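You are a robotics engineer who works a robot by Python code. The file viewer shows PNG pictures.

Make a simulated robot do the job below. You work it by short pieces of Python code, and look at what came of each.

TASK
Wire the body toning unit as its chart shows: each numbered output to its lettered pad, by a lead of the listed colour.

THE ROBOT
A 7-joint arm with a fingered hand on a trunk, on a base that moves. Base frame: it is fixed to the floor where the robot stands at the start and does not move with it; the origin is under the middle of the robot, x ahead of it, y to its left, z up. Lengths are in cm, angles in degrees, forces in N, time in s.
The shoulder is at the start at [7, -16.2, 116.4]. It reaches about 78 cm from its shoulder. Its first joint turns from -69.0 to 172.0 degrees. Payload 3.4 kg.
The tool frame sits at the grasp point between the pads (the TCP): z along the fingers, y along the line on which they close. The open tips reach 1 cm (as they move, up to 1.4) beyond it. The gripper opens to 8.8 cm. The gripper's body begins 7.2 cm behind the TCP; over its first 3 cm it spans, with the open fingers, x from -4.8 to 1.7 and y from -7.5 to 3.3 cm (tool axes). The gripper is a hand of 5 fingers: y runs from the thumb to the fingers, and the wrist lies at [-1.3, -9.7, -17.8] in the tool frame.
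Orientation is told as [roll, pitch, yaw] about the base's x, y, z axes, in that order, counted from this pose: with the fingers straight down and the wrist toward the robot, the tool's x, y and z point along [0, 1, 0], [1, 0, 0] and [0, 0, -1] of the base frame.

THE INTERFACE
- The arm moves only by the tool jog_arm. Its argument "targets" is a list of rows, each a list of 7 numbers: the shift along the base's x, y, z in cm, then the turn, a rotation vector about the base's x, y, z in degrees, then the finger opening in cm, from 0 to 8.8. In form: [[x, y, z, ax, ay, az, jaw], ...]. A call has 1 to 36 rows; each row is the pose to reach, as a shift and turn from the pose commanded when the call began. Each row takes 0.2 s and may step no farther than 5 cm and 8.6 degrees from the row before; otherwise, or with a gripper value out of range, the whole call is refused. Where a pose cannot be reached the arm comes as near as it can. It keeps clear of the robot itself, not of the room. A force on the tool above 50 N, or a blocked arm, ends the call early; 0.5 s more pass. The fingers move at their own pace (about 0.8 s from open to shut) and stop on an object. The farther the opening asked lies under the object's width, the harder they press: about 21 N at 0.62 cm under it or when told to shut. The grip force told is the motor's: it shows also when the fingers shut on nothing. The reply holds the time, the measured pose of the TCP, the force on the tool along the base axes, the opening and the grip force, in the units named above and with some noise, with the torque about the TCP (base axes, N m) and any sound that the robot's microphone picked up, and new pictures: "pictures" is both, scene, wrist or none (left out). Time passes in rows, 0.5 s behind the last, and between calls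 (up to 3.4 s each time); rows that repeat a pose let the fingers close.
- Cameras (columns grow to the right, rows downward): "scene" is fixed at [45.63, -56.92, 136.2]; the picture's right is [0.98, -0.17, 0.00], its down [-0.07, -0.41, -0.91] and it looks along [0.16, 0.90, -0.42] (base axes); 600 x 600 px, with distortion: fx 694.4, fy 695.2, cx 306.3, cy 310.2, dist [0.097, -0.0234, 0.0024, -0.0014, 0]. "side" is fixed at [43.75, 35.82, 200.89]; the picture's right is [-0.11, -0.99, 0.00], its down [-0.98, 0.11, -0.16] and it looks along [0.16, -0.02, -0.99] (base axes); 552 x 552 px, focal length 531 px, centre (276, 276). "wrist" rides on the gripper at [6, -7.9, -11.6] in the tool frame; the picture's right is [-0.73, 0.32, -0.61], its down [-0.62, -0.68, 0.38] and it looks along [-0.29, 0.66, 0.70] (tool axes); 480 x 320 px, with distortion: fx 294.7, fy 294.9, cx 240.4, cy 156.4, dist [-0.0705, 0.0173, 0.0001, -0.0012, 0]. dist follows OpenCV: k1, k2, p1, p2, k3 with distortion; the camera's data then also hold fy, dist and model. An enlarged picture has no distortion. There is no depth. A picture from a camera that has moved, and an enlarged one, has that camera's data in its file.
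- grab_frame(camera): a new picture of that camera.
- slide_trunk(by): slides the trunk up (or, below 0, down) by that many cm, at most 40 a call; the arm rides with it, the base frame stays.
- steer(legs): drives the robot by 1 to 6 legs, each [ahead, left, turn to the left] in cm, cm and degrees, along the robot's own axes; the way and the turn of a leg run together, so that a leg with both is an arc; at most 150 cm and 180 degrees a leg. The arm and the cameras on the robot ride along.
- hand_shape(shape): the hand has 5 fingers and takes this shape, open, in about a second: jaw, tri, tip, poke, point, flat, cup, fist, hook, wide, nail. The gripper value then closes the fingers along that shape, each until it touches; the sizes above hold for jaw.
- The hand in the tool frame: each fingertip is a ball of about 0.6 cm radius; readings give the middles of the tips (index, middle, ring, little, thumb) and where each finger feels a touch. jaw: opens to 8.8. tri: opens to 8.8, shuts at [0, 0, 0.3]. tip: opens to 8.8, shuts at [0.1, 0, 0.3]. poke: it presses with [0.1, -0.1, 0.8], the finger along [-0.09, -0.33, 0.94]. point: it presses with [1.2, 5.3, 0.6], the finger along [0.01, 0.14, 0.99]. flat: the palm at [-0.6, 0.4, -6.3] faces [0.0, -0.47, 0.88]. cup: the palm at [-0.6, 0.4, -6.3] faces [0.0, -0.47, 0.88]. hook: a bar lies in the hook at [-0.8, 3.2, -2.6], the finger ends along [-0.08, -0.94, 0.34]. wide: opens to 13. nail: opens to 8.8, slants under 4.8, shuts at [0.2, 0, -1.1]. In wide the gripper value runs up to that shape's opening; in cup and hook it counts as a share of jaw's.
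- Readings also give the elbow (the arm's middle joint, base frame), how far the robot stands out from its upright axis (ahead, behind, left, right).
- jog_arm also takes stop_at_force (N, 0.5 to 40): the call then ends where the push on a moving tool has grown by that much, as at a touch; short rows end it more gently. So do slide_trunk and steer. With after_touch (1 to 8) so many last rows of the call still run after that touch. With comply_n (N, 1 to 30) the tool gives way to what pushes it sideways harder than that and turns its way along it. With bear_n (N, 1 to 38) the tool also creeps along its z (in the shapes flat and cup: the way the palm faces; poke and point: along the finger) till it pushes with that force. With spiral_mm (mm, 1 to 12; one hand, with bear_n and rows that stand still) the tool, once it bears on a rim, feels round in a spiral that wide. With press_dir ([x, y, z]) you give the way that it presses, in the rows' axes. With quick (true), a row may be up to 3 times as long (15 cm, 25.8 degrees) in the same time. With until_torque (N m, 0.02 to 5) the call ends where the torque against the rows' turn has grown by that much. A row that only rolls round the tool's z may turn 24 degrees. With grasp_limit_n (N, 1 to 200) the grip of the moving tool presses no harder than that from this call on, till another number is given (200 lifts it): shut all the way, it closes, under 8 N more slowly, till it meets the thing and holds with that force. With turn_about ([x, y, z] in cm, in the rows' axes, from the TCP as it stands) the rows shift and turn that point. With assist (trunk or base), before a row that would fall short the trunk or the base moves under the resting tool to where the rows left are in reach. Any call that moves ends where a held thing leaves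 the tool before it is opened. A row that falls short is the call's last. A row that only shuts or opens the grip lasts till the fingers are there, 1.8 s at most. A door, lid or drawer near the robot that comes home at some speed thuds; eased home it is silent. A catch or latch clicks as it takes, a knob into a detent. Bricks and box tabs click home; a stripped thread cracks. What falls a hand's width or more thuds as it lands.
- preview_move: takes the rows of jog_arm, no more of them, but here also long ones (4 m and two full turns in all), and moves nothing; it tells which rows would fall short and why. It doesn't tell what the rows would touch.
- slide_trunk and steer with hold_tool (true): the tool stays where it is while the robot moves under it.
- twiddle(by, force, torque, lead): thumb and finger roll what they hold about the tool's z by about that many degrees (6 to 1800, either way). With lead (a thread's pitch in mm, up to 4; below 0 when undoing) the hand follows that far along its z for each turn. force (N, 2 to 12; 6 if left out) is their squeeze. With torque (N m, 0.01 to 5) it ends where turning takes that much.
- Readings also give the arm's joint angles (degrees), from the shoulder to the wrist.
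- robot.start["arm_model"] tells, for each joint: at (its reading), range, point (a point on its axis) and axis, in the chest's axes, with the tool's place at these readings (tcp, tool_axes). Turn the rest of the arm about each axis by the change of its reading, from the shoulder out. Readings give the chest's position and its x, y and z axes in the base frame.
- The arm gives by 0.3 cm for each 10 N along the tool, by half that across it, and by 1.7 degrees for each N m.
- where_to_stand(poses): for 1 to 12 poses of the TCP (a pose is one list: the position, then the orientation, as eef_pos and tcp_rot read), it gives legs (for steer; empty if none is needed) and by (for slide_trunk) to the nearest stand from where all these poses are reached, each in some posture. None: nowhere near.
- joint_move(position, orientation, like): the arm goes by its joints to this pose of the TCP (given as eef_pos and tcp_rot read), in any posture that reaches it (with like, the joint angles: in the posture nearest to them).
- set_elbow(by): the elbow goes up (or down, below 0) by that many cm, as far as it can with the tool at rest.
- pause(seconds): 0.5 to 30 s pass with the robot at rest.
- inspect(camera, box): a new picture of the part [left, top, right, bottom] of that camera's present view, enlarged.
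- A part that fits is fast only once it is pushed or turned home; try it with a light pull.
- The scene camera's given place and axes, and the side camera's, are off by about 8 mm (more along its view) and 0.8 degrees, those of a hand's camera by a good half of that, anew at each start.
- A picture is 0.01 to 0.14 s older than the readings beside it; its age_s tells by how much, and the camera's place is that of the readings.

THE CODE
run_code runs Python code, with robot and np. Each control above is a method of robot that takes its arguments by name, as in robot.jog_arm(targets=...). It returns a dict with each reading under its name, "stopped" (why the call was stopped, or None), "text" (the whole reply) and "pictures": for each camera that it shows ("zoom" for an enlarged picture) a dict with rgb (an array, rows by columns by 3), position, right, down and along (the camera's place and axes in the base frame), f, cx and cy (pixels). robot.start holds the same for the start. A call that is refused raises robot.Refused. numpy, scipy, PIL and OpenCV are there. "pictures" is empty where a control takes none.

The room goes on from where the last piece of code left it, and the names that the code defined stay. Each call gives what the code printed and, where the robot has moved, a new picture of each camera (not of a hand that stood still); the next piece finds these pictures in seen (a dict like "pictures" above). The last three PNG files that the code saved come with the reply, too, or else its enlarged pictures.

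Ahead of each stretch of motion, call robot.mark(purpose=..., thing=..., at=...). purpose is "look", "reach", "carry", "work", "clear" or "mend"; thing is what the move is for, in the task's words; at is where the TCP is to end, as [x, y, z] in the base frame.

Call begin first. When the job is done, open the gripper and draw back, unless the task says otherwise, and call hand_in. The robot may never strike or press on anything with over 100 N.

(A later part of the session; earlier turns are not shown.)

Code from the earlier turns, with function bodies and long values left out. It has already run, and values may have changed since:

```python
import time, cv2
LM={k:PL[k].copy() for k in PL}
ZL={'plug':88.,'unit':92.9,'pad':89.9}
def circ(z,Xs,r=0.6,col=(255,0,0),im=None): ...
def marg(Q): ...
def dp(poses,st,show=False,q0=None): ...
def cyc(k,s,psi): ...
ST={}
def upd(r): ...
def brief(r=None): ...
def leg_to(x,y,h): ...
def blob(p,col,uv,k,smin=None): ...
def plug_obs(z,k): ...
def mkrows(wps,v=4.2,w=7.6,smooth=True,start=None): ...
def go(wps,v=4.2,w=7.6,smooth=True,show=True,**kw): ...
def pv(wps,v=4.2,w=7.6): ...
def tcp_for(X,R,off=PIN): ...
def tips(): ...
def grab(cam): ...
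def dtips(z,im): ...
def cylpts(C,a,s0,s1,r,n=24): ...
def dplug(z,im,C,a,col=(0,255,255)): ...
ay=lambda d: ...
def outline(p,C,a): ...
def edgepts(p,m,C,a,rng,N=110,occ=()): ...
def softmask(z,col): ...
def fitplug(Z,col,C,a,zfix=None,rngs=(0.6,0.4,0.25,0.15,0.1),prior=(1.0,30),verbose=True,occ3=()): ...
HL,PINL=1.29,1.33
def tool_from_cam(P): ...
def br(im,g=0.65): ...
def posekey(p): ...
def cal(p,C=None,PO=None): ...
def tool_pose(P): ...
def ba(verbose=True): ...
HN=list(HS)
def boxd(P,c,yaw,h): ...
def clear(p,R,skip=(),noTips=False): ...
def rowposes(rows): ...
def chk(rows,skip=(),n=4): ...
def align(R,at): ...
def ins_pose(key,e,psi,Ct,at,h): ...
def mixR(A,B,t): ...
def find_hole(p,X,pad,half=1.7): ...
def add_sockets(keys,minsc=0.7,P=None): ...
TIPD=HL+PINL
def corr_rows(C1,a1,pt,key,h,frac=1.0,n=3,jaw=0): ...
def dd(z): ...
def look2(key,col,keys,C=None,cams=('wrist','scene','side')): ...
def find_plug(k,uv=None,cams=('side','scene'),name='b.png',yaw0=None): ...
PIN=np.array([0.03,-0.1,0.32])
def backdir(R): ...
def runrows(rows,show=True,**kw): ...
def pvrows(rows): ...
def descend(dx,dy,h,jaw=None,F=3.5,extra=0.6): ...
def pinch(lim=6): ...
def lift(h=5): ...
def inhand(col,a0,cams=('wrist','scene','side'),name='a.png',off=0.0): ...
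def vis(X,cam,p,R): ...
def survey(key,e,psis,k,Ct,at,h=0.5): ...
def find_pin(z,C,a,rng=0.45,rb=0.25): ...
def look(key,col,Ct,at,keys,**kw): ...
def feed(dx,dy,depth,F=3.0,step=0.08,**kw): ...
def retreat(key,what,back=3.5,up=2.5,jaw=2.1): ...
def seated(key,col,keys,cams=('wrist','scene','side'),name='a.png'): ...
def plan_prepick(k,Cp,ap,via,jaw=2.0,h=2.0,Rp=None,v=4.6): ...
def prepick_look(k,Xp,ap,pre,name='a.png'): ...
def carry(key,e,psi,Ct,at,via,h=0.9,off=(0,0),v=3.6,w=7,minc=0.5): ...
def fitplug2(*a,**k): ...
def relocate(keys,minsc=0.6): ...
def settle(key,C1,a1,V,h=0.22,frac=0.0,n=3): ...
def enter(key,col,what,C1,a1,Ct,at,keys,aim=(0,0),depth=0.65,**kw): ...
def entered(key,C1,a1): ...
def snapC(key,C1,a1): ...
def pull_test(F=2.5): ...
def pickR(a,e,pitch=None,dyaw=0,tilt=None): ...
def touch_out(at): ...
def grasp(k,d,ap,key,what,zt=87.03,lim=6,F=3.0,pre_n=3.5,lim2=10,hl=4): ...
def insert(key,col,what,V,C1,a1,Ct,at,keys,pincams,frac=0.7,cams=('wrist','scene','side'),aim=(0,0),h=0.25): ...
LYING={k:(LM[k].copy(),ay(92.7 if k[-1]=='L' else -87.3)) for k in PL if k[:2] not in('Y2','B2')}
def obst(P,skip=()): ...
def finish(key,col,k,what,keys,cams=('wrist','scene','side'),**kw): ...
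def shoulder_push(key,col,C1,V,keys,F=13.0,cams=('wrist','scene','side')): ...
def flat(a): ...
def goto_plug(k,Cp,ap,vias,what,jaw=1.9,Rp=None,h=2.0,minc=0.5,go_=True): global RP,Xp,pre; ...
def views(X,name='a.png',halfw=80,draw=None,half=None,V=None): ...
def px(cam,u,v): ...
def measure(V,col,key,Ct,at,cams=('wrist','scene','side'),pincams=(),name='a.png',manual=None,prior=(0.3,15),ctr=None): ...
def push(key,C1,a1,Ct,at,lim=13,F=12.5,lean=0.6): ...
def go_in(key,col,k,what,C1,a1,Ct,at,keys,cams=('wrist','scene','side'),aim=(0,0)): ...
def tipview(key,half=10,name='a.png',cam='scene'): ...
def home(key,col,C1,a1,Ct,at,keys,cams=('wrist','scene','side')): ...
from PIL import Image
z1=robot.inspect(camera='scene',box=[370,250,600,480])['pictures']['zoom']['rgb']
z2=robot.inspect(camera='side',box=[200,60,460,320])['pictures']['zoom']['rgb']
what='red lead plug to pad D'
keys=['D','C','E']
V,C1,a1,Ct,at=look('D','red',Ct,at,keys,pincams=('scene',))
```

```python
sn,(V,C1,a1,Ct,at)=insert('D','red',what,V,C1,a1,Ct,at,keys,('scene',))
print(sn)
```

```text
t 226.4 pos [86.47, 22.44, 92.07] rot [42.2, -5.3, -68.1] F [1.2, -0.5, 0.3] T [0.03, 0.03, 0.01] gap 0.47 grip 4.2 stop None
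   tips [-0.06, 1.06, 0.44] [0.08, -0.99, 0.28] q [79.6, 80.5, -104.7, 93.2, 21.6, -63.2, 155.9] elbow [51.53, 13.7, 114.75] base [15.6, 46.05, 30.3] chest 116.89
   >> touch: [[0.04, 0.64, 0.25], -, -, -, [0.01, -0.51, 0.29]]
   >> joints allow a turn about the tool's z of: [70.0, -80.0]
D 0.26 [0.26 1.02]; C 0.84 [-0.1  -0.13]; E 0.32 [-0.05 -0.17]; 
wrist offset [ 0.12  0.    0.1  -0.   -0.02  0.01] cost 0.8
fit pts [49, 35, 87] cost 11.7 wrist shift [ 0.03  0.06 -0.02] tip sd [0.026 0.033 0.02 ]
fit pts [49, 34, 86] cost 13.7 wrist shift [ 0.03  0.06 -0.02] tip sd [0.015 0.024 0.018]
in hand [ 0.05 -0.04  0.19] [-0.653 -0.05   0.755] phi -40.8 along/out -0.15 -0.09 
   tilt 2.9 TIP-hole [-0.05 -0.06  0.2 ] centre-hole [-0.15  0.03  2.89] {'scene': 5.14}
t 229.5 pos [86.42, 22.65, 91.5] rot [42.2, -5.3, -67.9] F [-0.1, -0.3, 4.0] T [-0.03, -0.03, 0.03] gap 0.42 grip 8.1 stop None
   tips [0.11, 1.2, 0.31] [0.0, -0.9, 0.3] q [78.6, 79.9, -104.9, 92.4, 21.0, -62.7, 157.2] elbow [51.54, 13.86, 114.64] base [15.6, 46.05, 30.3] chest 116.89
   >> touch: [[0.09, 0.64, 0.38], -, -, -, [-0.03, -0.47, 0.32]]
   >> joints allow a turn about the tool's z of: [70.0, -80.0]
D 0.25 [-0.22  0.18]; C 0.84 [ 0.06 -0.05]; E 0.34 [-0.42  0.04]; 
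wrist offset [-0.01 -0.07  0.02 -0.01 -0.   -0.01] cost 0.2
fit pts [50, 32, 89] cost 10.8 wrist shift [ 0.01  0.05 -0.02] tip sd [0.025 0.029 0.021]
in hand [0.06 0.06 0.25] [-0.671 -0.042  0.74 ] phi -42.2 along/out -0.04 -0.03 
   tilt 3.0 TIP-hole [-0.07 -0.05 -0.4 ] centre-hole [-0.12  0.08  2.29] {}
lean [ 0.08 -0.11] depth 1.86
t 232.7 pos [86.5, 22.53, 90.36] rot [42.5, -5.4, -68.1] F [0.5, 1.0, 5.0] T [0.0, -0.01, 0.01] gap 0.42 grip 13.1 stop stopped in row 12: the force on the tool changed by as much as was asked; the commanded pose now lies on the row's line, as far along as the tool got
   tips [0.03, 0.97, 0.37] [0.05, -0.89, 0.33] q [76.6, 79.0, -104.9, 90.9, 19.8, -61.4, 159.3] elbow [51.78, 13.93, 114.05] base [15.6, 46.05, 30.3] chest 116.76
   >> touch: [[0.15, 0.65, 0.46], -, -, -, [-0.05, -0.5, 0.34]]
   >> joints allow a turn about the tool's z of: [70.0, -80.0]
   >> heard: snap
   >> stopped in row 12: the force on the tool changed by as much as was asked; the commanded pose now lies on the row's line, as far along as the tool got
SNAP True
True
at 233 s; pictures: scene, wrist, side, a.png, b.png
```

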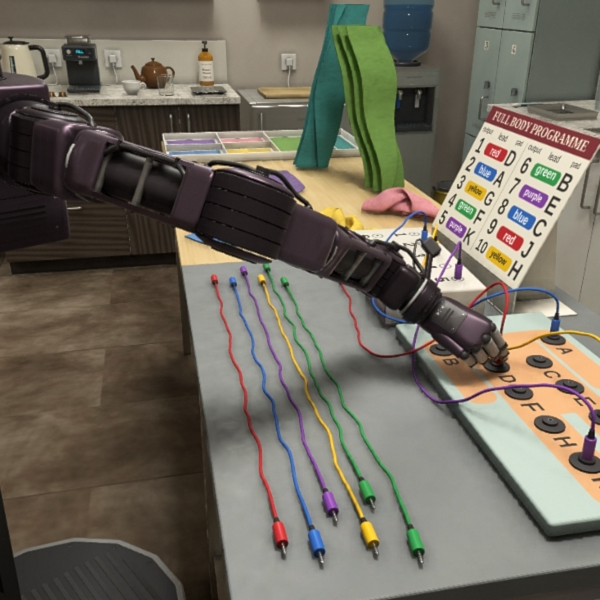

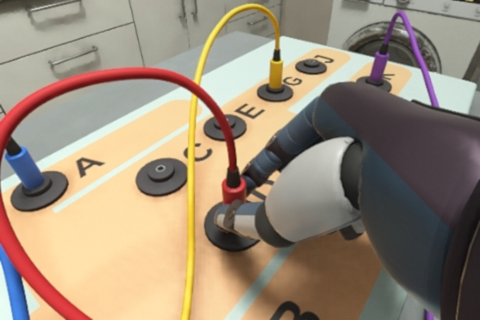

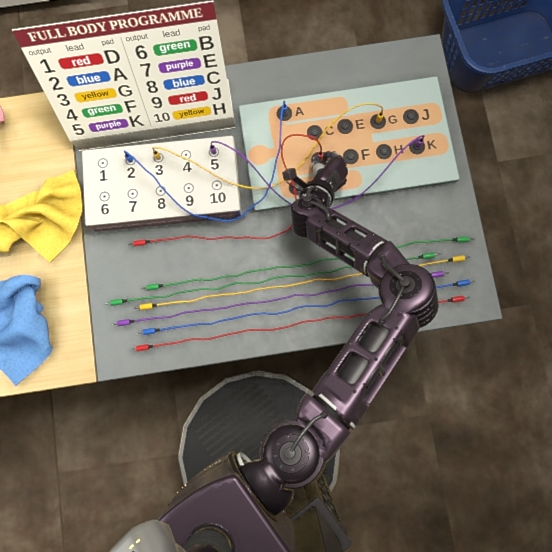

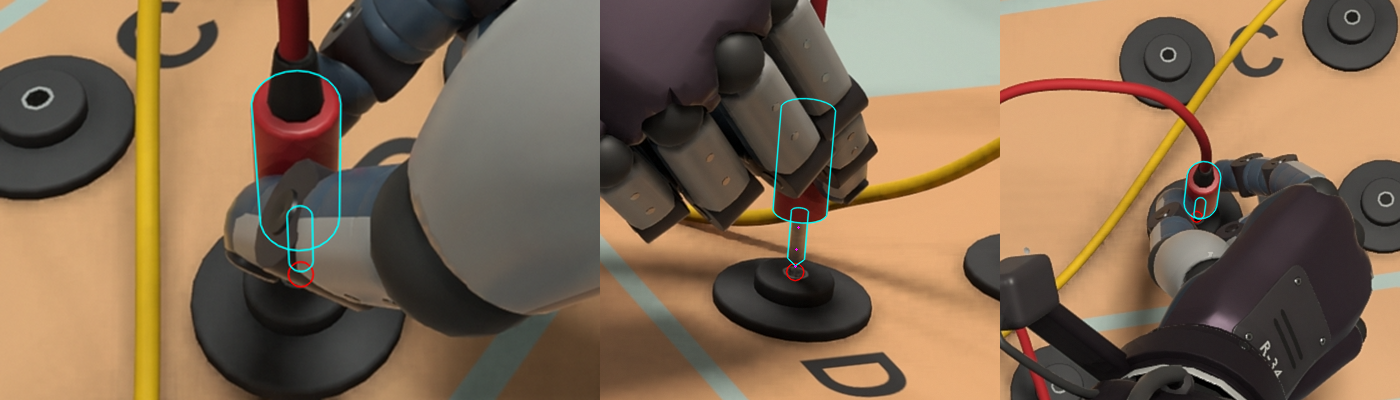

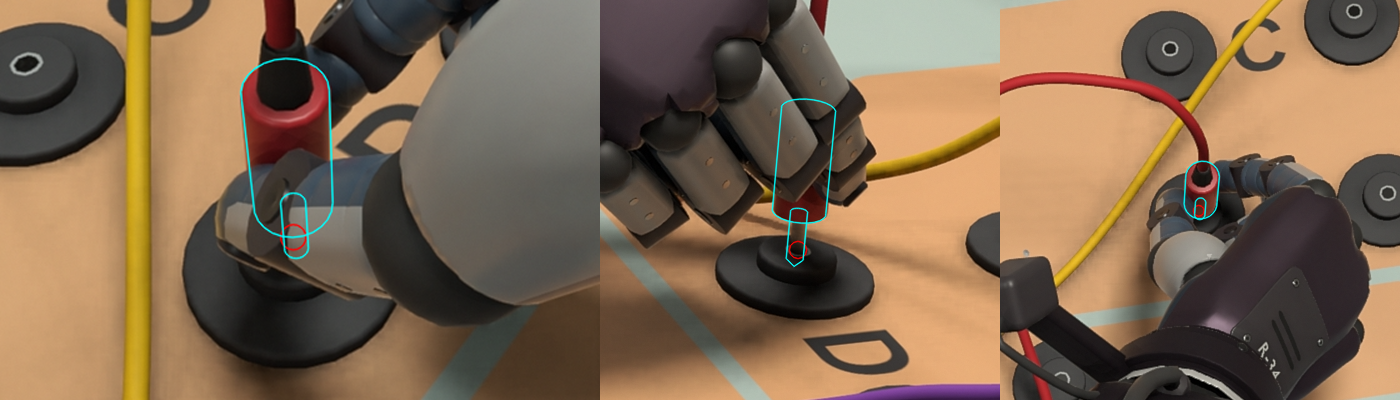

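```python
print(finish('D','red','R2',what,keys))
Cp,ap=find_plug('R2L',uv=(140,243)); ap=flat(ap)
print(ST['p'],ST['r']['elbow'] if 'elbow' in ST['r'] else '')
```

```text
pull: F [0.6, 2.2, 0.7] pos [86.59, 22.62, 90.53] stopped in row 4:  []
D 0.3 [ 0.03 -0.56]; C 0.87 [ 0.01 -0.07]; E 0.89 [ 0.04 -0.1 ]; 
wrist offset [-0.04 -0.02  0.11 -0.02 -0.01 -0.01] cost 0.8
fit pts [98, 99, 104] cost 19.2 wrist shift [0.02 0.   0.01] tip sd [0.016 0.016 0.013]
SEATED? D centre-hole [-0.02  0.02  1.25] tilt 0.8
True
fit red [72.95 64.11 86.33] [-0.018  0.997 -0.078] pts [108, 15] cost/pt 0.75
R2L [72.95 64.11 86.33] yaw 91.0 was [72.73 63.87 86.92]
[83.03 21.7  93.13] [48.67, 11.35, 115.05]
at 236 s; pictures: scene, wrist, side, c.png, b.png
```

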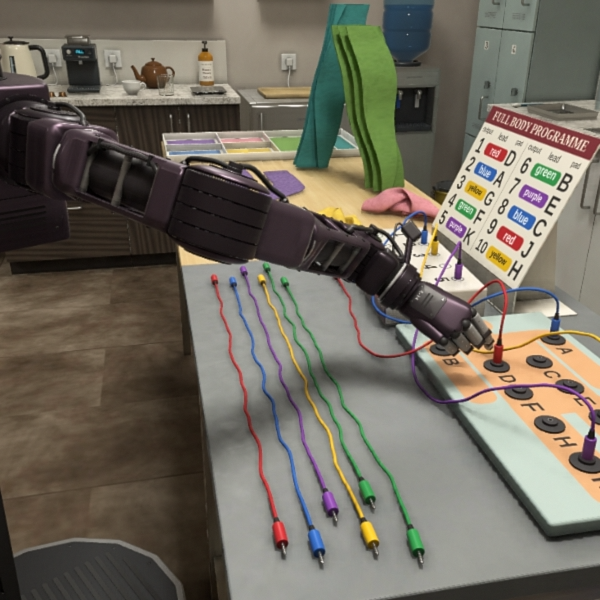

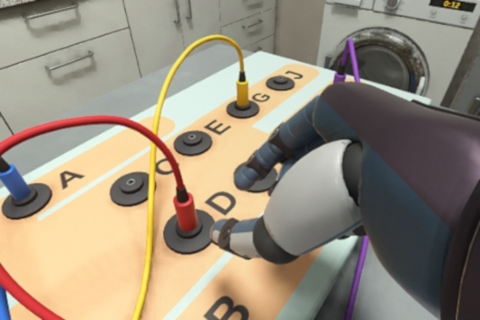

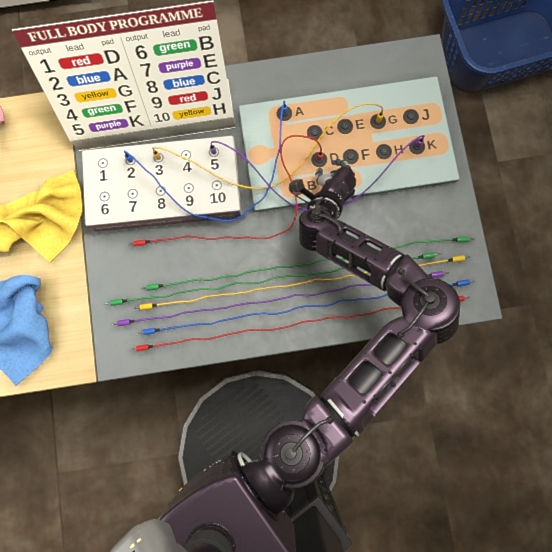

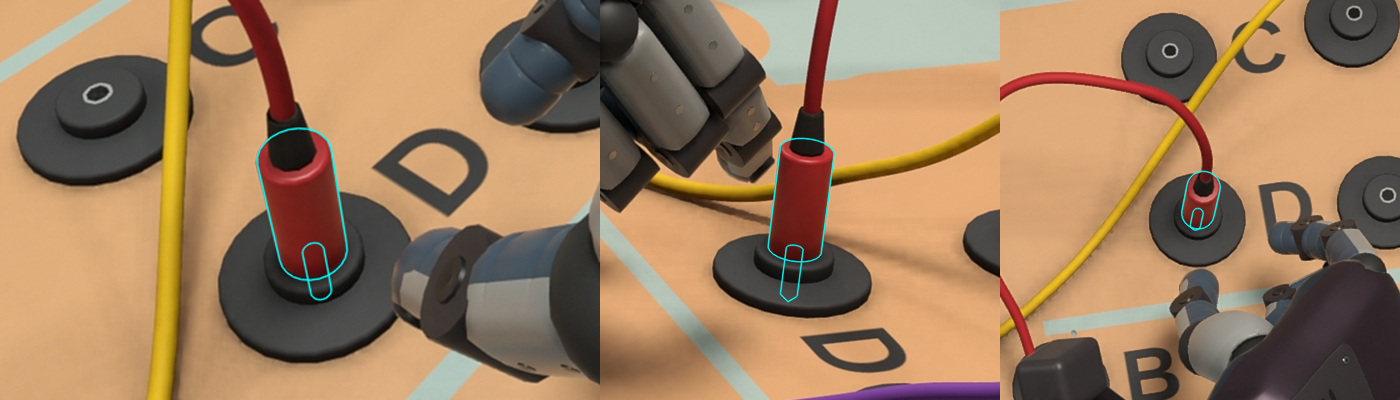

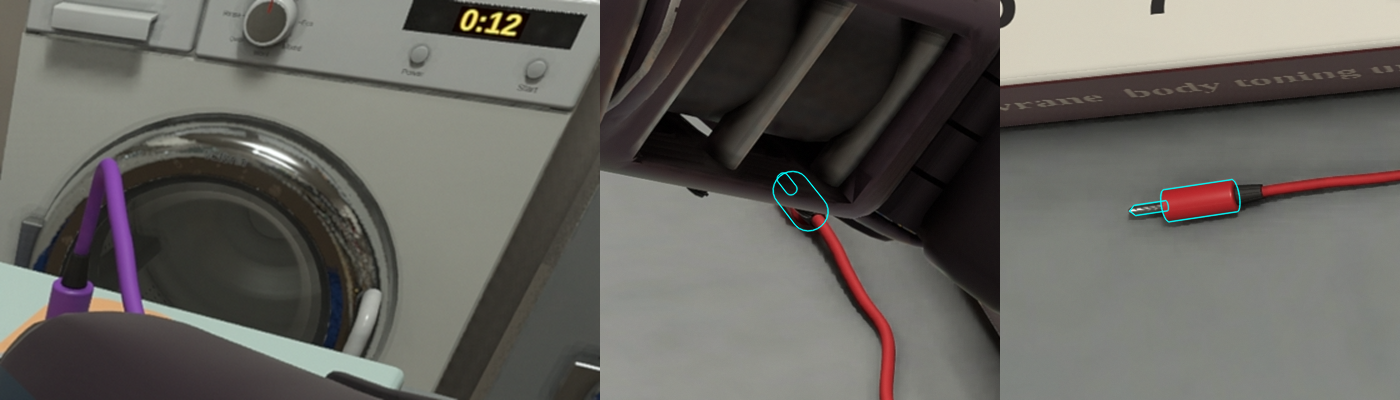

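```python
Cp,ap=find_plug('R2L',uv=(140,243),cams=('side',)); ap=flat(ap)
sv=LYING.pop('R2L',None)
for pitch in (1,-1,-3,-6):
  for dyaw in (0,-5,5):
    Rp=pickR(ap,'L',pitch=pitch,dyaw=dyaw); p=tcp_for(np.r_[Cp[:2],ZL['plug']],Rp)
    print(pitch,dyaw,clear(p,Rp,noTips=True)[:3])
print(HN)
```

```text
fit red [72.8  63.98 86.92] [-0.036  0.999  0.   ] pts [106] cost/pt 0.6
R2L [72.8  63.98 86.92] yaw 92.1 was [72.73 63.87 86.92]
1 0 [(-0.04, 'unit', 'iPIP'), (0.71, 'table', 'lPIP'), (6.55, 'G2L', 'tMCP')]
1 -5 [(0.1, 'unit', 'iPIP'), (0.71, 'table', 'lPIP'), (6.38, 'G2L', 'tMCP')]
1 5 [(-0.23, 'unit', 'iMCP'), (0.71, 'table', 'lPIP'), (6.66, 'G2L', 'tIP')]
-1 0 [(0.05, 'unit', 'mPIP'), (0.76, 'table', 'lPIP'), (6.4, 'G2L', 'tMCP')]
-1 -5 [(0.19, 'unit', 'iPIP'), (0.76, 'table', 'lPIP'), (6.22, 'G2L', 'tMCP')]
-1 5 [(-0.13, 'unit', 'mPIP'), (0.76, 'table', 'lPIP'), (6.6, 'G2L', 'tMCP')]
-3 0 [(0.1, 'unit', 'mPIP'), (0.81, 'table', 'lPIP'), (6.24, 'G2L', 'tMCP')]
-3 -5 [(0.3, 'unit', 'iPIP'), (0.81, 'table', 'lPIP'), (6.06, 'G2L', 'tMCP')]
-3 5 [(-0.08, 'unit', 'mPIP'), (0.81, 'table', 'lPIP'), (6.44, 'G2L', 'tMCP')]
-6 0 [(0.18, 'unit', 'mPIP'), (0.89, 'table', 'lPIP'), (6.01, 'G2L', 'tMCP')]
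-6 -5 [(0.38, 'unit', 'mPIP'), (0.89, 'table', 'lPIP'), (5.82, 'G2L', 'then')]
-6 5 [(-0.0, 'unit', 'mPIP'), (0.89, 'table', 'lPIP'), (6.21, 'G2L', 'tMCP')]
['iTip', 'iDIP', 'iPIP', 'iMCP', 'mPIP', 'mDIP', 'rPIP', 'rDIP', 'lPIP', 'lDIP', 'lMid', 'lMCP', 'tTip', 'tIP', 'tMCP', 'then', 'pa1', 'pa2', 'pa3', 'pa4', 'wr1', 'wr2', 'cam', 'camb']
at 236 s; pictures: b.png
```

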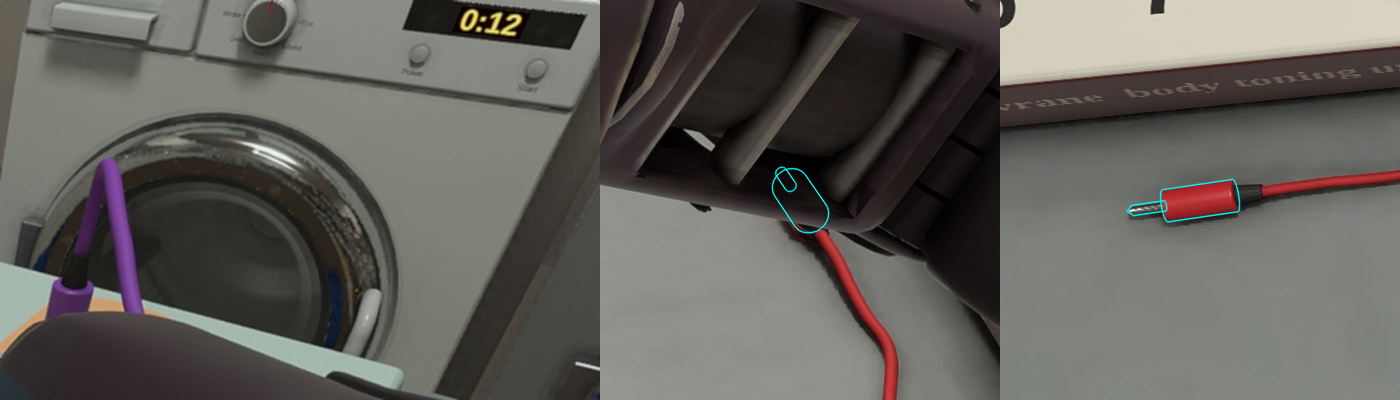

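```python
Rp=pickR(ap,'L',pitch=-3,dyaw=-9)
print(clear(tcp_for(np.r_[Cp[:2],ZL['plug']],Rp),Rp,noTips=True)[:3])
what='red lead plug for output 1'
d=goto_plug('R2L',Cp,ap,[[((78,21,99.5),0.1),((70,38,101),0.55),((70.5,56,97),0.95)],[((78,21,100),0.1),((72,40,102),0.5)]],what,Rp=Rp,minc=0.25)
```

```text
[(0.42, 'unit', 'iPIP'), (0.81, 'table', 'lPIP'), (5.94, 'G2L', 'then')]
clearance [(0.42, 'unit', 'iPIP', 14), (2.02, 'table', 'tTip', 14), (6.07, 'plugD', 'iTip', 0), (6.94, 'G2L', 'tIP', 14)]
via [((78, 21, 99.5), 0.1), ((70, 38, 101), 0.55), ((70.5, 56, 97), 0.95)] 15 rows; at pick [(0.42, 'unit', 'iPIP'), (0.81, 'table', 'lPIP'), (5.94, 'G2L', 'then')]
t 239.6 pos [72.93, 63.56, 88.98] rot [38.8, -2.9, -6.8] F [0.1, 0.8, -0.1] T [0.0, -0.02, 0.02] gap 1.95 grip 0.1 stop None
   tips [0.01, 1.55, 0.31] [-0.04, -1.63, 0.22] q [72.0, 48.8, -97.2, 106.1, 15.3, -56.0, 136.5] elbow [58.93, 28.08, 109.81] base [15.6, 46.05, 30.3] chest 117.07
   >> joints allow a turn about the tool's z of: [90.0, -350.0]
cam tool [73.07 63.5  89.04] reading [72.93 63.56 88.98] to go [-0.23  0.22  0.11]
at 240 s; pictures: scene, wrist, side, a.png
```

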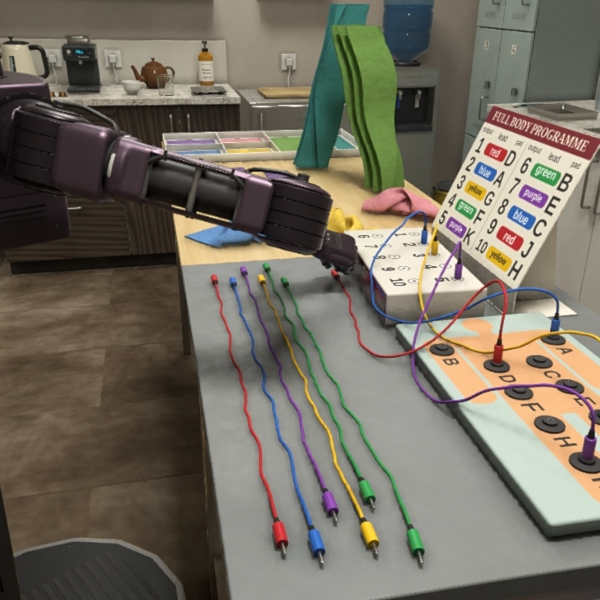

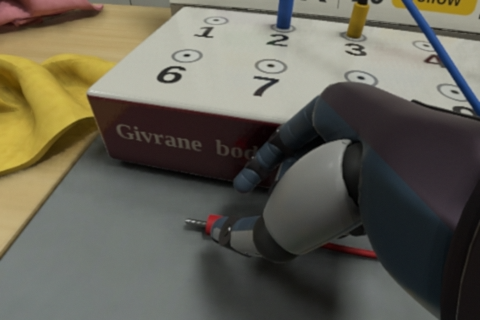

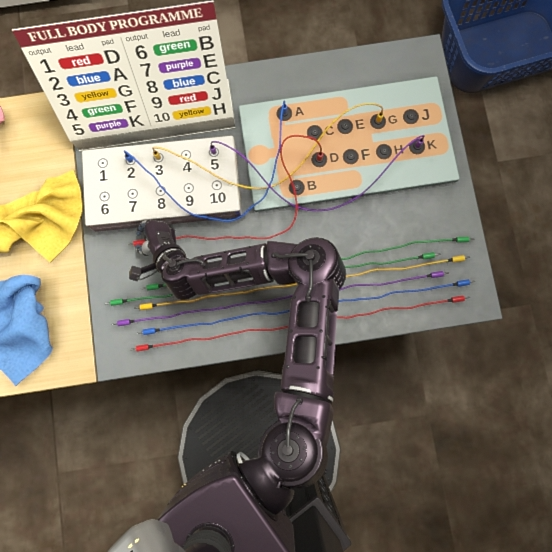

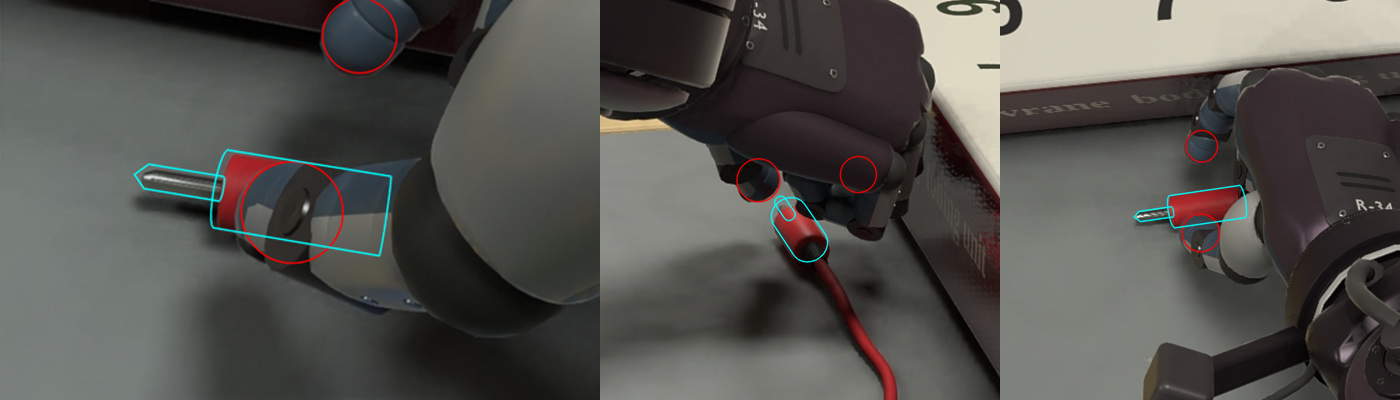

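```python
o=grasp('R2L',d+np.array([-0.05,0,0]),ap,'1',what,zt=87.12)
if o is not None:
    Ct,at=o; survey('1','L',[40,52,65,75],'R2L',Ct,at)
```

```text
t 242.6 pos [72.61, 63.81, 87.05] rot [39.0, -2.8, -6.8] F [0.0, 0.3, 1.9] T [0.03, -0.01, -0.03] gap 2.01 grip 0.0 stop stopped in row 12: the force on the tool changed by as much as was asked; the commanded pose now lies on the row's line, as far along as the tool got
   tips [0.01, 1.55, 0.31] [0.1, -1.51, 0.23] q [71.1, 47.5, -99.0, 104.6, 12.7, -55.2, 139.2] elbow [58.71, 28.52, 108.75] base [15.6, 46.05, 30.3] chest 116.59
   >> touch: [-, -, -, -, [-0.45, -1.66, 0.89]]
   >> joints allow a turn about the tool's z of: [90.0, -60.0]
   >> stopped in row 12: the force on the tool changed by as much as was asked; the commanded pose now lies on the row's line, as far along as the tool got
t 244.2 pos [72.55, 63.91, 87.02] rot [39.0, -2.8, -6.8] F [-0.8, 0.4, 2.6] T [0.03, 0.02, 0.02] gap 0.93 grip 5.2 stop None
   tips [0.17, 0.89, 0.36] [0.09, -1.02, 0.22] q [71.0, 47.5, -99.0, 104.5, 12.6, -55.3, 139.3] elbow [58.71, 28.52, 108.75] base [15.6, 46.05, 30.3] chest 116.59
   >> mean force: [-0.52, -0.22, 2.42]
   >> touch: [[0.13, 0.59, 0.31], -, -, -, [0.01, -0.84, 0.39]]
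   >> joints allow a turn about the tool's z of: [90.0, -60.0]
span 1.92 touch out 0.18
t 245.7 pos [72.71, 63.96, 90.97] rot [38.8, -2.8, -6.8] F [0.9, 0.0, -0.5] T [0.01, -0.01, 0.03] gap 0.76 grip 5.1 stop None
   tips [0.12, 0.92, 0.34] [0.04, -1.14, 0.16] q [75.1, 49.3, -97.1, 108.6, 18.7, -58.2, 135.1] elbow [59.29, 27.85, 110.44] base [15.6, 46.05, 30.3] chest 116.59
   >> touch: [[0.05, 0.59, 0.26], -, -, -, [0.14, -0.68, 0.3]]
   >> joints allow a turn about the tool's z of: [80.0, -360.0]
touch out 0.03
fit red [72.71 64.07 90.59] [-0.02   0.998  0.058] pts [67, 8, 85] cost/pt 0.8
in hand [-0.06 -0.12  0.37] [ 0.812 -0.135  0.568] phi 55.0 along -0.05 out 0.18 span 2.07
40 margin -99 scene tip/base 1.57 0.42 side tip/top -0.28 1.04 [(0.89, 'unit', 'tIP'), (4.37, 'chart', 'mPIP')]
52 margin 26 scene tip/base 1.51 0.33 side tip/top -0.48 0.82 [(0.89, 'unit', 'tIP'), (4.41, 'plug2', 'tIP')]
65 margin 32 scene tip/base 1.47 0.25 side tip/top -0.69 0.49 [(0.89, 'unit', 'tIP'), (3.76, 'plug2', 'tIP')]
75 margin 35 scene tip/base 1.45 0.22 side tip/top -0.47 0.19 [(0.89, 'unit', 'tIP'), (3.26, 'plug2', 'tIP')]
at 246 s; pictures: scene, wrist, side, a.png
```

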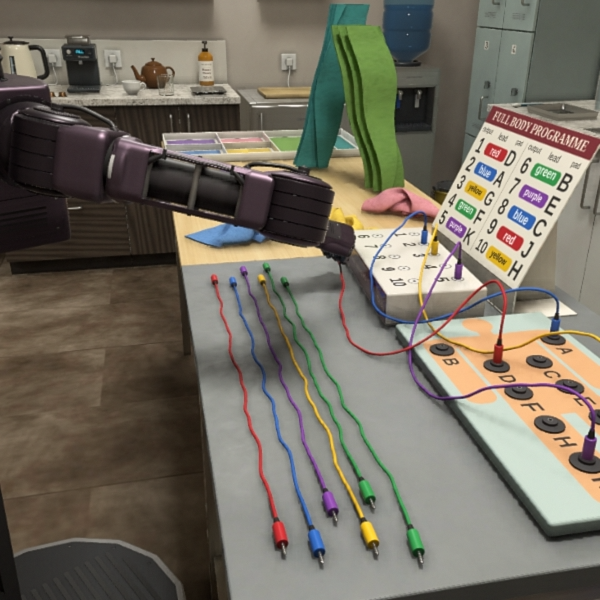

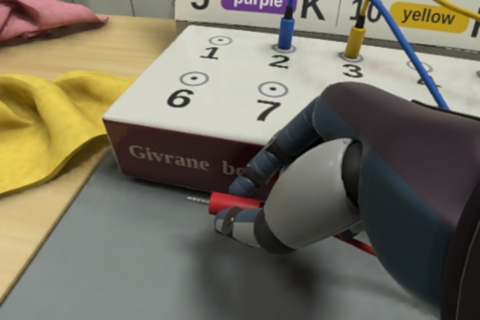

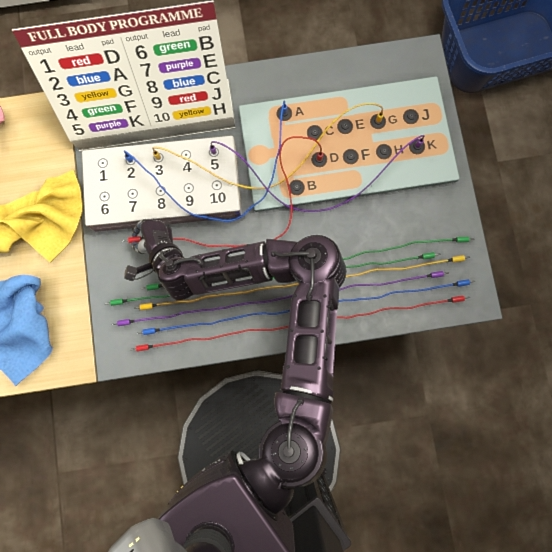

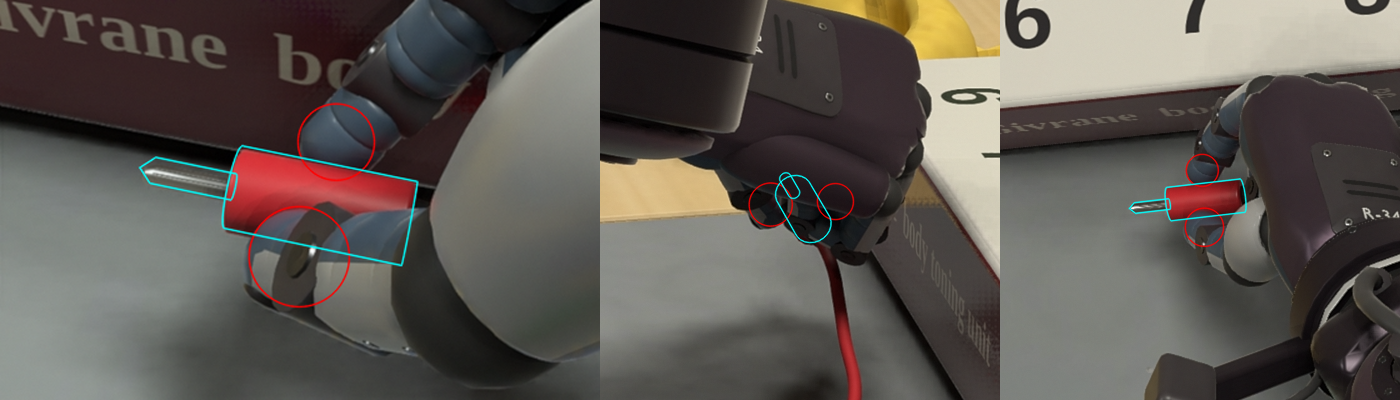

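```python
keys=['1','6','7']
if carry('1','L',56,Ct,at,[((72.3,64.5,96.5),0.12),((77.5,67,101),0.55)],h=0.9,minc=0.25):
    V,C1,a1,Ct,at=look('1','red',Ct,at,keys,pincams=('scene','wrist'))
```

```text
clearance [(2.54, 'unit', 'iTip', 0), (3.74, 'plug2', 'tTip', 17), (4.91, 'chart', 'iTip', 17), (6.7, 'table', 'tTip', 0)]
18 rows ok
t 249.9 pos [89.71, 69.55, 96.04] rot [-55.0, -7.9, 56.6] F [-0.5, 0.5, -0.8] T [-0.04, -0.04, 0.03] gap 0.92 grip 4.0 stop None
   tips [0.16, 0.87, 0.3] [0.07, -1.15, 0.23] q [90.8, 12.4, -123.5, 50.0, 31.2, -46.6, 42.5] elbow [58.48, 47.44, 115.83] base [15.6, 46.05, 30.3] chest 116.65
   >> touch: [[0.11, 0.62, 0.27], -, -, -, [0.11, -0.69, 0.33]]
   >> joints allow a turn about the tool's z of: [40.0, -20.0]
1 0.61 [0.08 0.01]; 6 0.87 [ 0.08 -0.02]; 
wrist offset [ 0.    0.02  0.07  0.   -0.01 -0.02] cost 0.6
fit pts [65, 52, 67] cost 12.5 wrist shift [ 0.   -0.01  0.  ] tip sd [0.052 0.043 0.018]
fit pts [65, 50, 58] cost 14.3 wrist shift [ 0.   -0.02  0.  ] tip sd [0.014 0.024 0.016]
in hand [-0.06 -0.08  0.47] [ 0.818 -0.     0.575] phi 54.9 along/out -0.03 0.27 
   tilt 7.8 TIP-hole [0.3  0.25 0.85] centre-hole [ 0.1  -0.05  3.52] {'scene': 4.2, 'wrist': 3.43}
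at 250 s; pictures: scene, wrist, side, a.png
```

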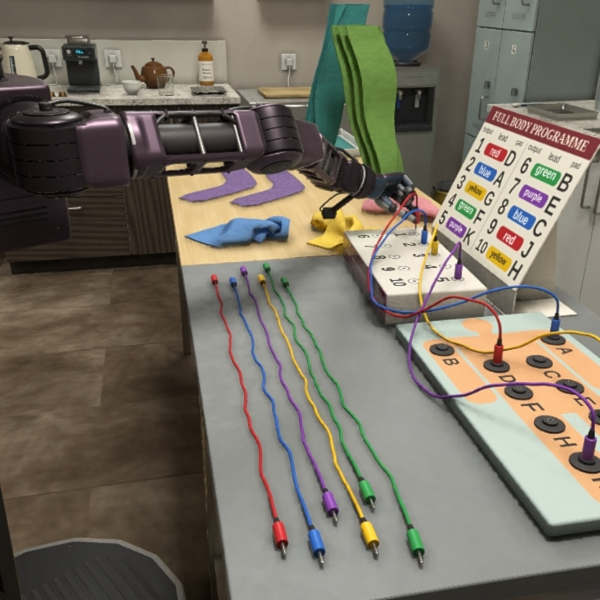

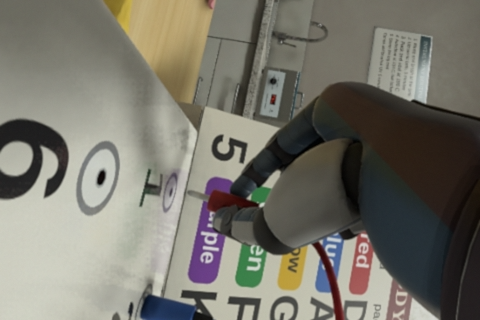

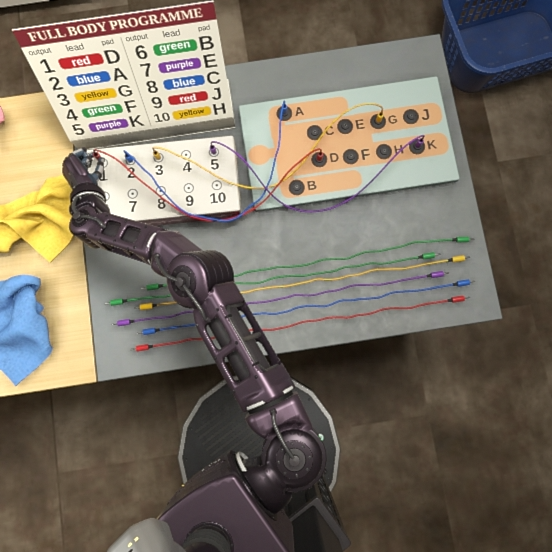

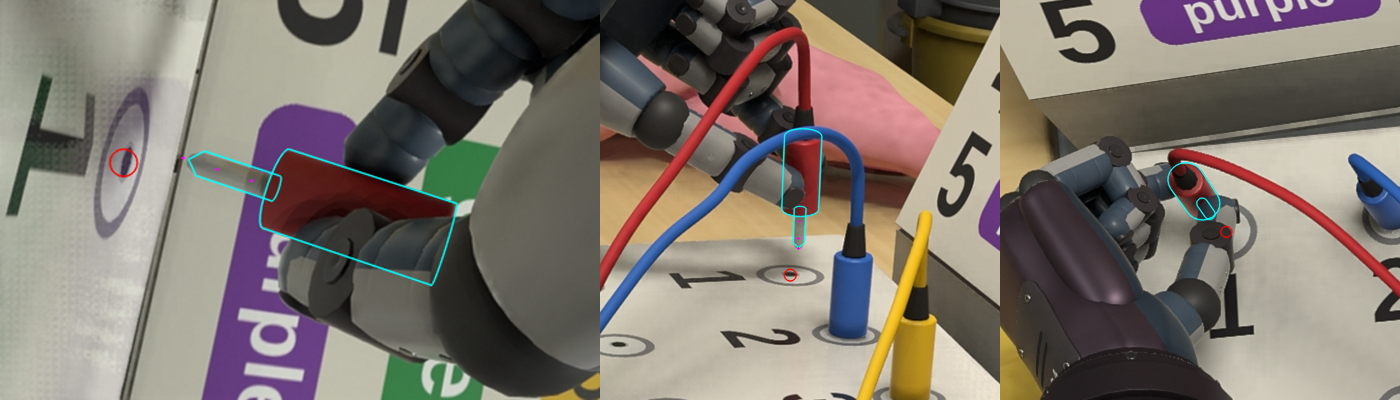

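```python
settle('1',C1,a1,V,h=0.25,frac=0.85)
V,C1,a1,Ct,at=look('1','red',Ct,at,keys,pincams=('scene','wrist'),prior=(0.12,2.5))
```

```text
t 250.9 pos [89.54, 69.76, 95.44] rot [-54.6, -1.3, 56.5] F [-1.0, -0.7, 0.3] T [-0.02, 0.03, -0.01] gap 0.92 grip 4.2 stop None
   tips [0.16, 0.87, 0.3] [0.23, -1.15, 0.22] q [88.8, 10.5, -117.5, 43.9, 38.2, -47.0, 27.0] elbow [58.07, 48.71, 114.49] base [15.6, 46.05, 30.3] chest 116.47
   >> touch: [[0.07, 0.65, 0.36], -, -, -, [0.12, -0.65, 0.25]]
   >> joints allow a turn about the tool's z of: [40.0, -20.0]
1 0.56 [0.13 0.  ]; 6 0.86 [ 0.14 -0.01]; 
wrist offset [ 0.06  0.05  0.1   0.   -0.01  0.  ] cost 0.5
fit pts [66, 68, 65] cost 12.6 wrist shift [ 0.01 -0.02  0.01] tip sd [0.04  0.046 0.018]
fit pts [65, 51, 56] cost 19.7 wrist shift [ 0.06 -0.05  0.18] tip sd [0.015 0.026 0.023]
in hand [-0.09 -0.02  0.56] [ 0.822 -0.005  0.57 ] phi 55.3 along/out -0.06 0.4 
   tilt 1.2 TIP-hole [0.04 0.11 0.08] centre-hole [0.04 0.06 2.77] {'scene': 3.89, 'wrist': 3.56}
at 251 s; pictures: scene, wrist, side, a.png
```

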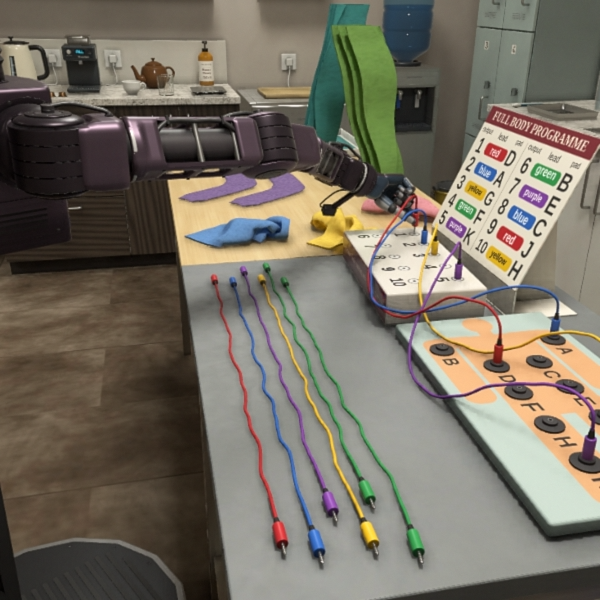

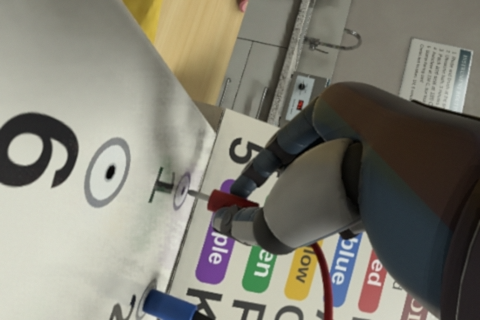

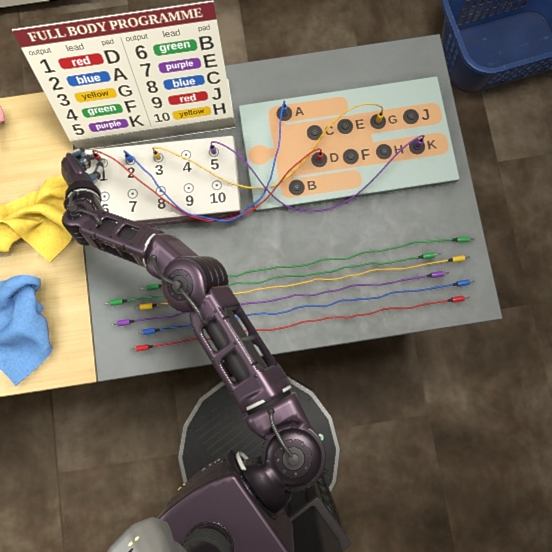

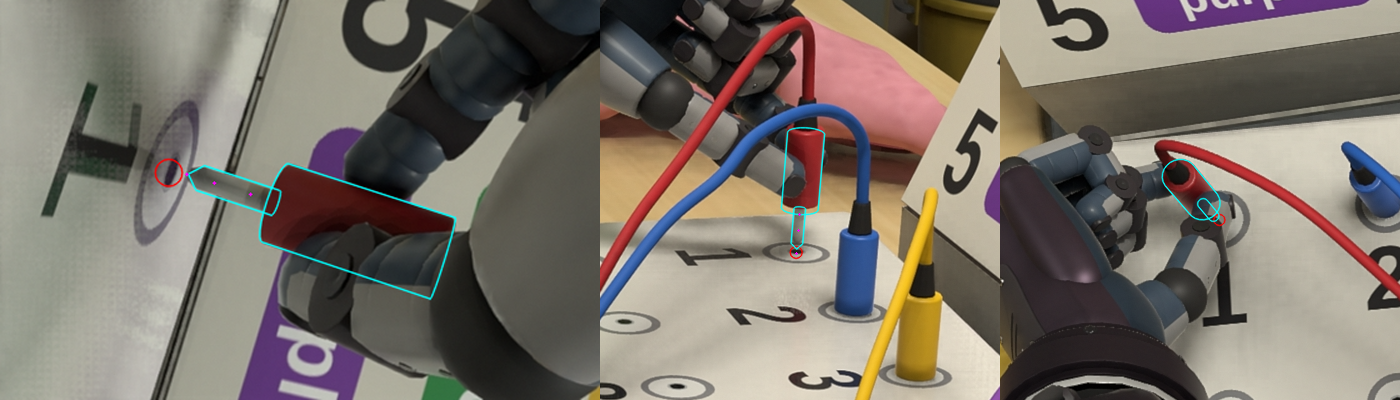

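```python
C1=C1+np.array([0,0,0.1])
sn,(V,C1,a1,Ct,at)=go_in('1','red','R2',what,C1,a1,Ct,at,keys); print(sn)
```

```text
t 253.8 pos [89.28, 69.51, 94.66] rot [-54.7, -1.4, 56.5] F [0.3, 0.7, 2.3] T [0.0, -0.04, 0.01] gap 0.87 grip 8.1 stop None
   tips [0.16, 0.98, 0.26] [0.12, -1.07, 0.25] q [88.0, 10.7, -117.6, 44.2, 36.9, -47.0, 28.4] elbow [57.72, 48.69, 114.19] base [15.6, 46.05, 30.3] chest 116.47
   >> touch: [[0.08, 0.67, 0.29], -, -, -, [-0.01, -0.63, 0.18]]
   >> joints allow a turn about the tool's z of: [40.0, -20.0]
1 0.44 [ 0.03 -0.02]; 6 0.9 [ 0.02 -0.02]; 
wrist offset [ 0.    0.03  0.01  0.   -0.    0.  ] cost 0.0
fit pts [64, 68, 60] cost 12.8 wrist shift [ 0.   -0.03  0.  ] tip sd [0.04  0.043 0.018]
in hand [-0.16 -0.03  0.41] [0.812 0.053 0.582] phi 54.4 along/out -0.15 0.3 
   tilt 4.3 TIP-hole [ 0.02  0.06 -0.38] centre-hole [-0.11 -0.09  2.3 ] {}
lean [0.26 0.02] depth 1.87
t 256.8 pos [89.18, 69.93, 93.47] rot [-55.0, -1.4, 56.6] F [-6.9, -0.1, 3.4] T [0.0, 0.0, -0.02] gap 0.62 grip 13.6 stop stopped in row 12: the force on the tool changed by as much as was asked; the commanded pose now lies on the row's line, as far along as the tool got
   tips [0.17, 0.64, 0.24] [-0.21, -0.62, 0.03] q [85.8, 8.7, -117.1, 40.2, 36.0, -45.5, 28.1] elbow [57.19, 49.91, 113.12] base [15.6, 46.04, 30.3] chest 116.43
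   >> touch: [[-0.19, 0.48, 0.75], -, -, -, [-0.49, -0.46, 0.5]]
   >> joints allow a turn about the tool's z of: [40.0, -20.0]
   >> stopped in row 12: the force on the tool changed by as much as was asked; the commanded pose now lies on the row's line, as far along as the tool got
SNAP False
1 0.39 [ 0.02 -0.11]; 6 0.89 [ 0.03 -0.13]; 
wrist offset [ 0.    0.13 -0.02  0.    0.    0.01] cost 0.5
fit pts [0, 38, 48] cost 16.9 wrist shift [0. 0. 0.] tip sd [0.098 0.094 0.062]
in hand [-0.32 -0.14  0.94] [ 0.902 -0.091  0.422] phi 64.9 along/out 0.08 0.86 
   tilt 10.5 TIP-hole [-0.32  0.09 -1.6 ] centre-hole [ 0.16 -0.01  1.04] {}
False
at 257 s; pictures: scene, wrist, side, b.png, c.png
```

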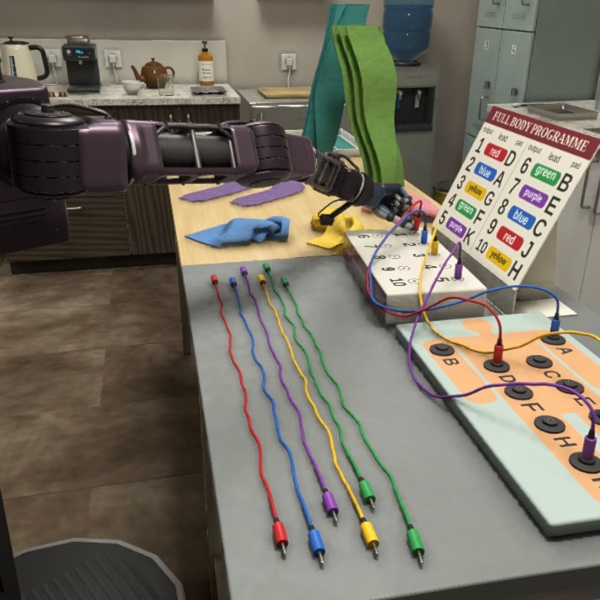

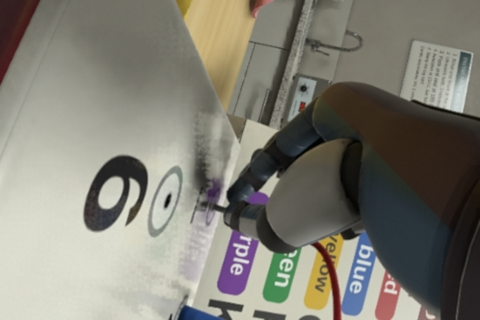

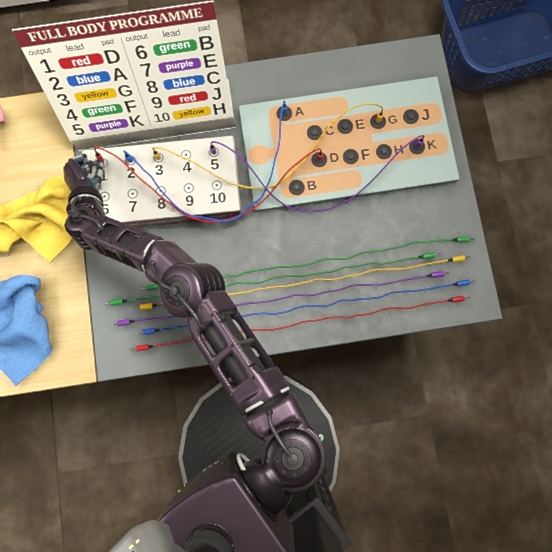

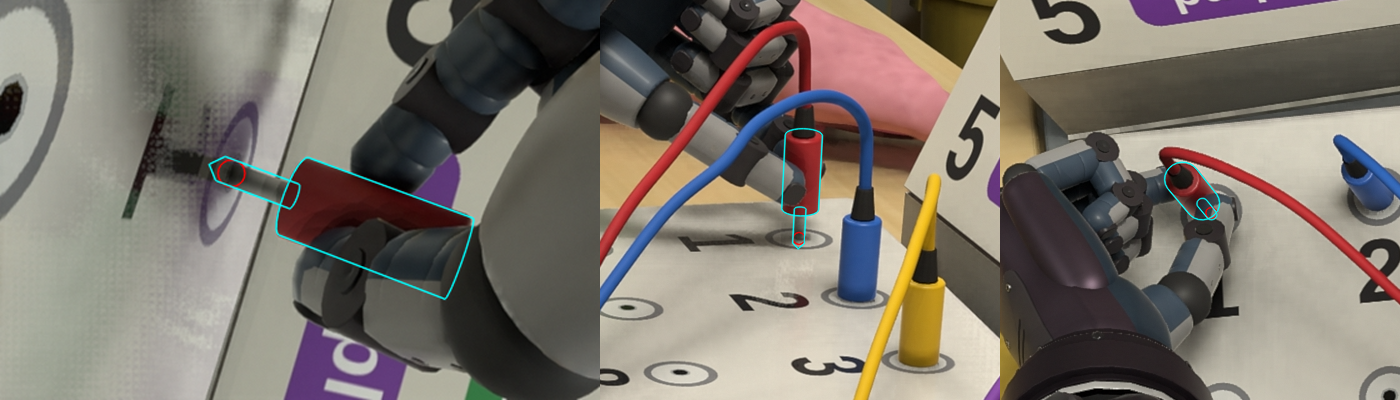

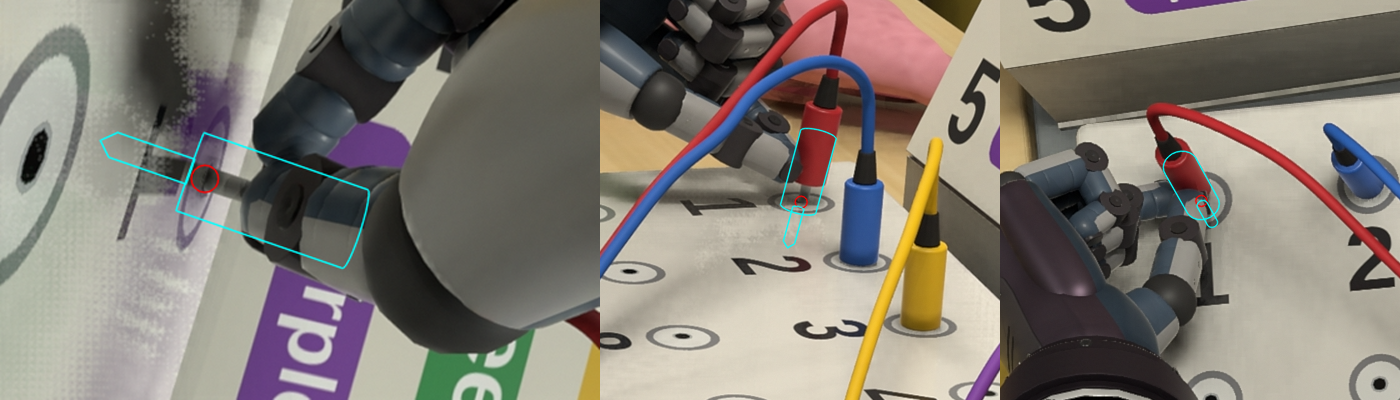

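```python
S=LM['S1']
V=views(S+[0,0,1.8],name=None)
a0=np.array([-0.17,0.0,-1]);a0/=np.linalg.norm(a0)
C,a,sh=fitplug2({c:V[c] for c in ('scene','side')},'red',S-a0*2.0,a0,prior=(0.4,8))
print((C-S).round(2),a.round(3),np.degrees(np.arccos(-a[2])),'tip',(C+a*TIPD-S).round(2))
pt,Rt=tool_pose(V['wrist']);F=np.array(ST['r']['fingertips'])
print('tips rel hole',(pt+Rt@F[0]-S).round(2),(pt+Rt@F[4]-S).round(2),'in hand',(Rt.T@(C-pt)).round(2),(Rt.T@a).round(2))
def dr(z,im):
    circ(z,[pt+Rt@F[0]],.57,im=im);circ(z,[pt+Rt@F[4]],.68,im=im);return dplug(z,im,C,a)
views(C,V=V,name='a.png',draw=dr)
print(PIN,HL,TIPD)
```

```text
fit pts [69, 73] cost 9.1 wrist shift [0. 0. 0.] tip sd [0.041 0.031 0.015]
[ 0.34 -0.04  2.02] [-0.136  0.052 -0.989] 8.3703203097484 tip [-0.03  0.1  -0.64]
tips rel hole [-0.13  1.11  1.06] [-0.79  0.03  1.46] in hand [-1.22 -0.04  0.52] [ 0.89 -0.06  0.45]
[ 0.03 -0.1   0.32] 1.29 2.69
at 257 s; pictures: a.png
```

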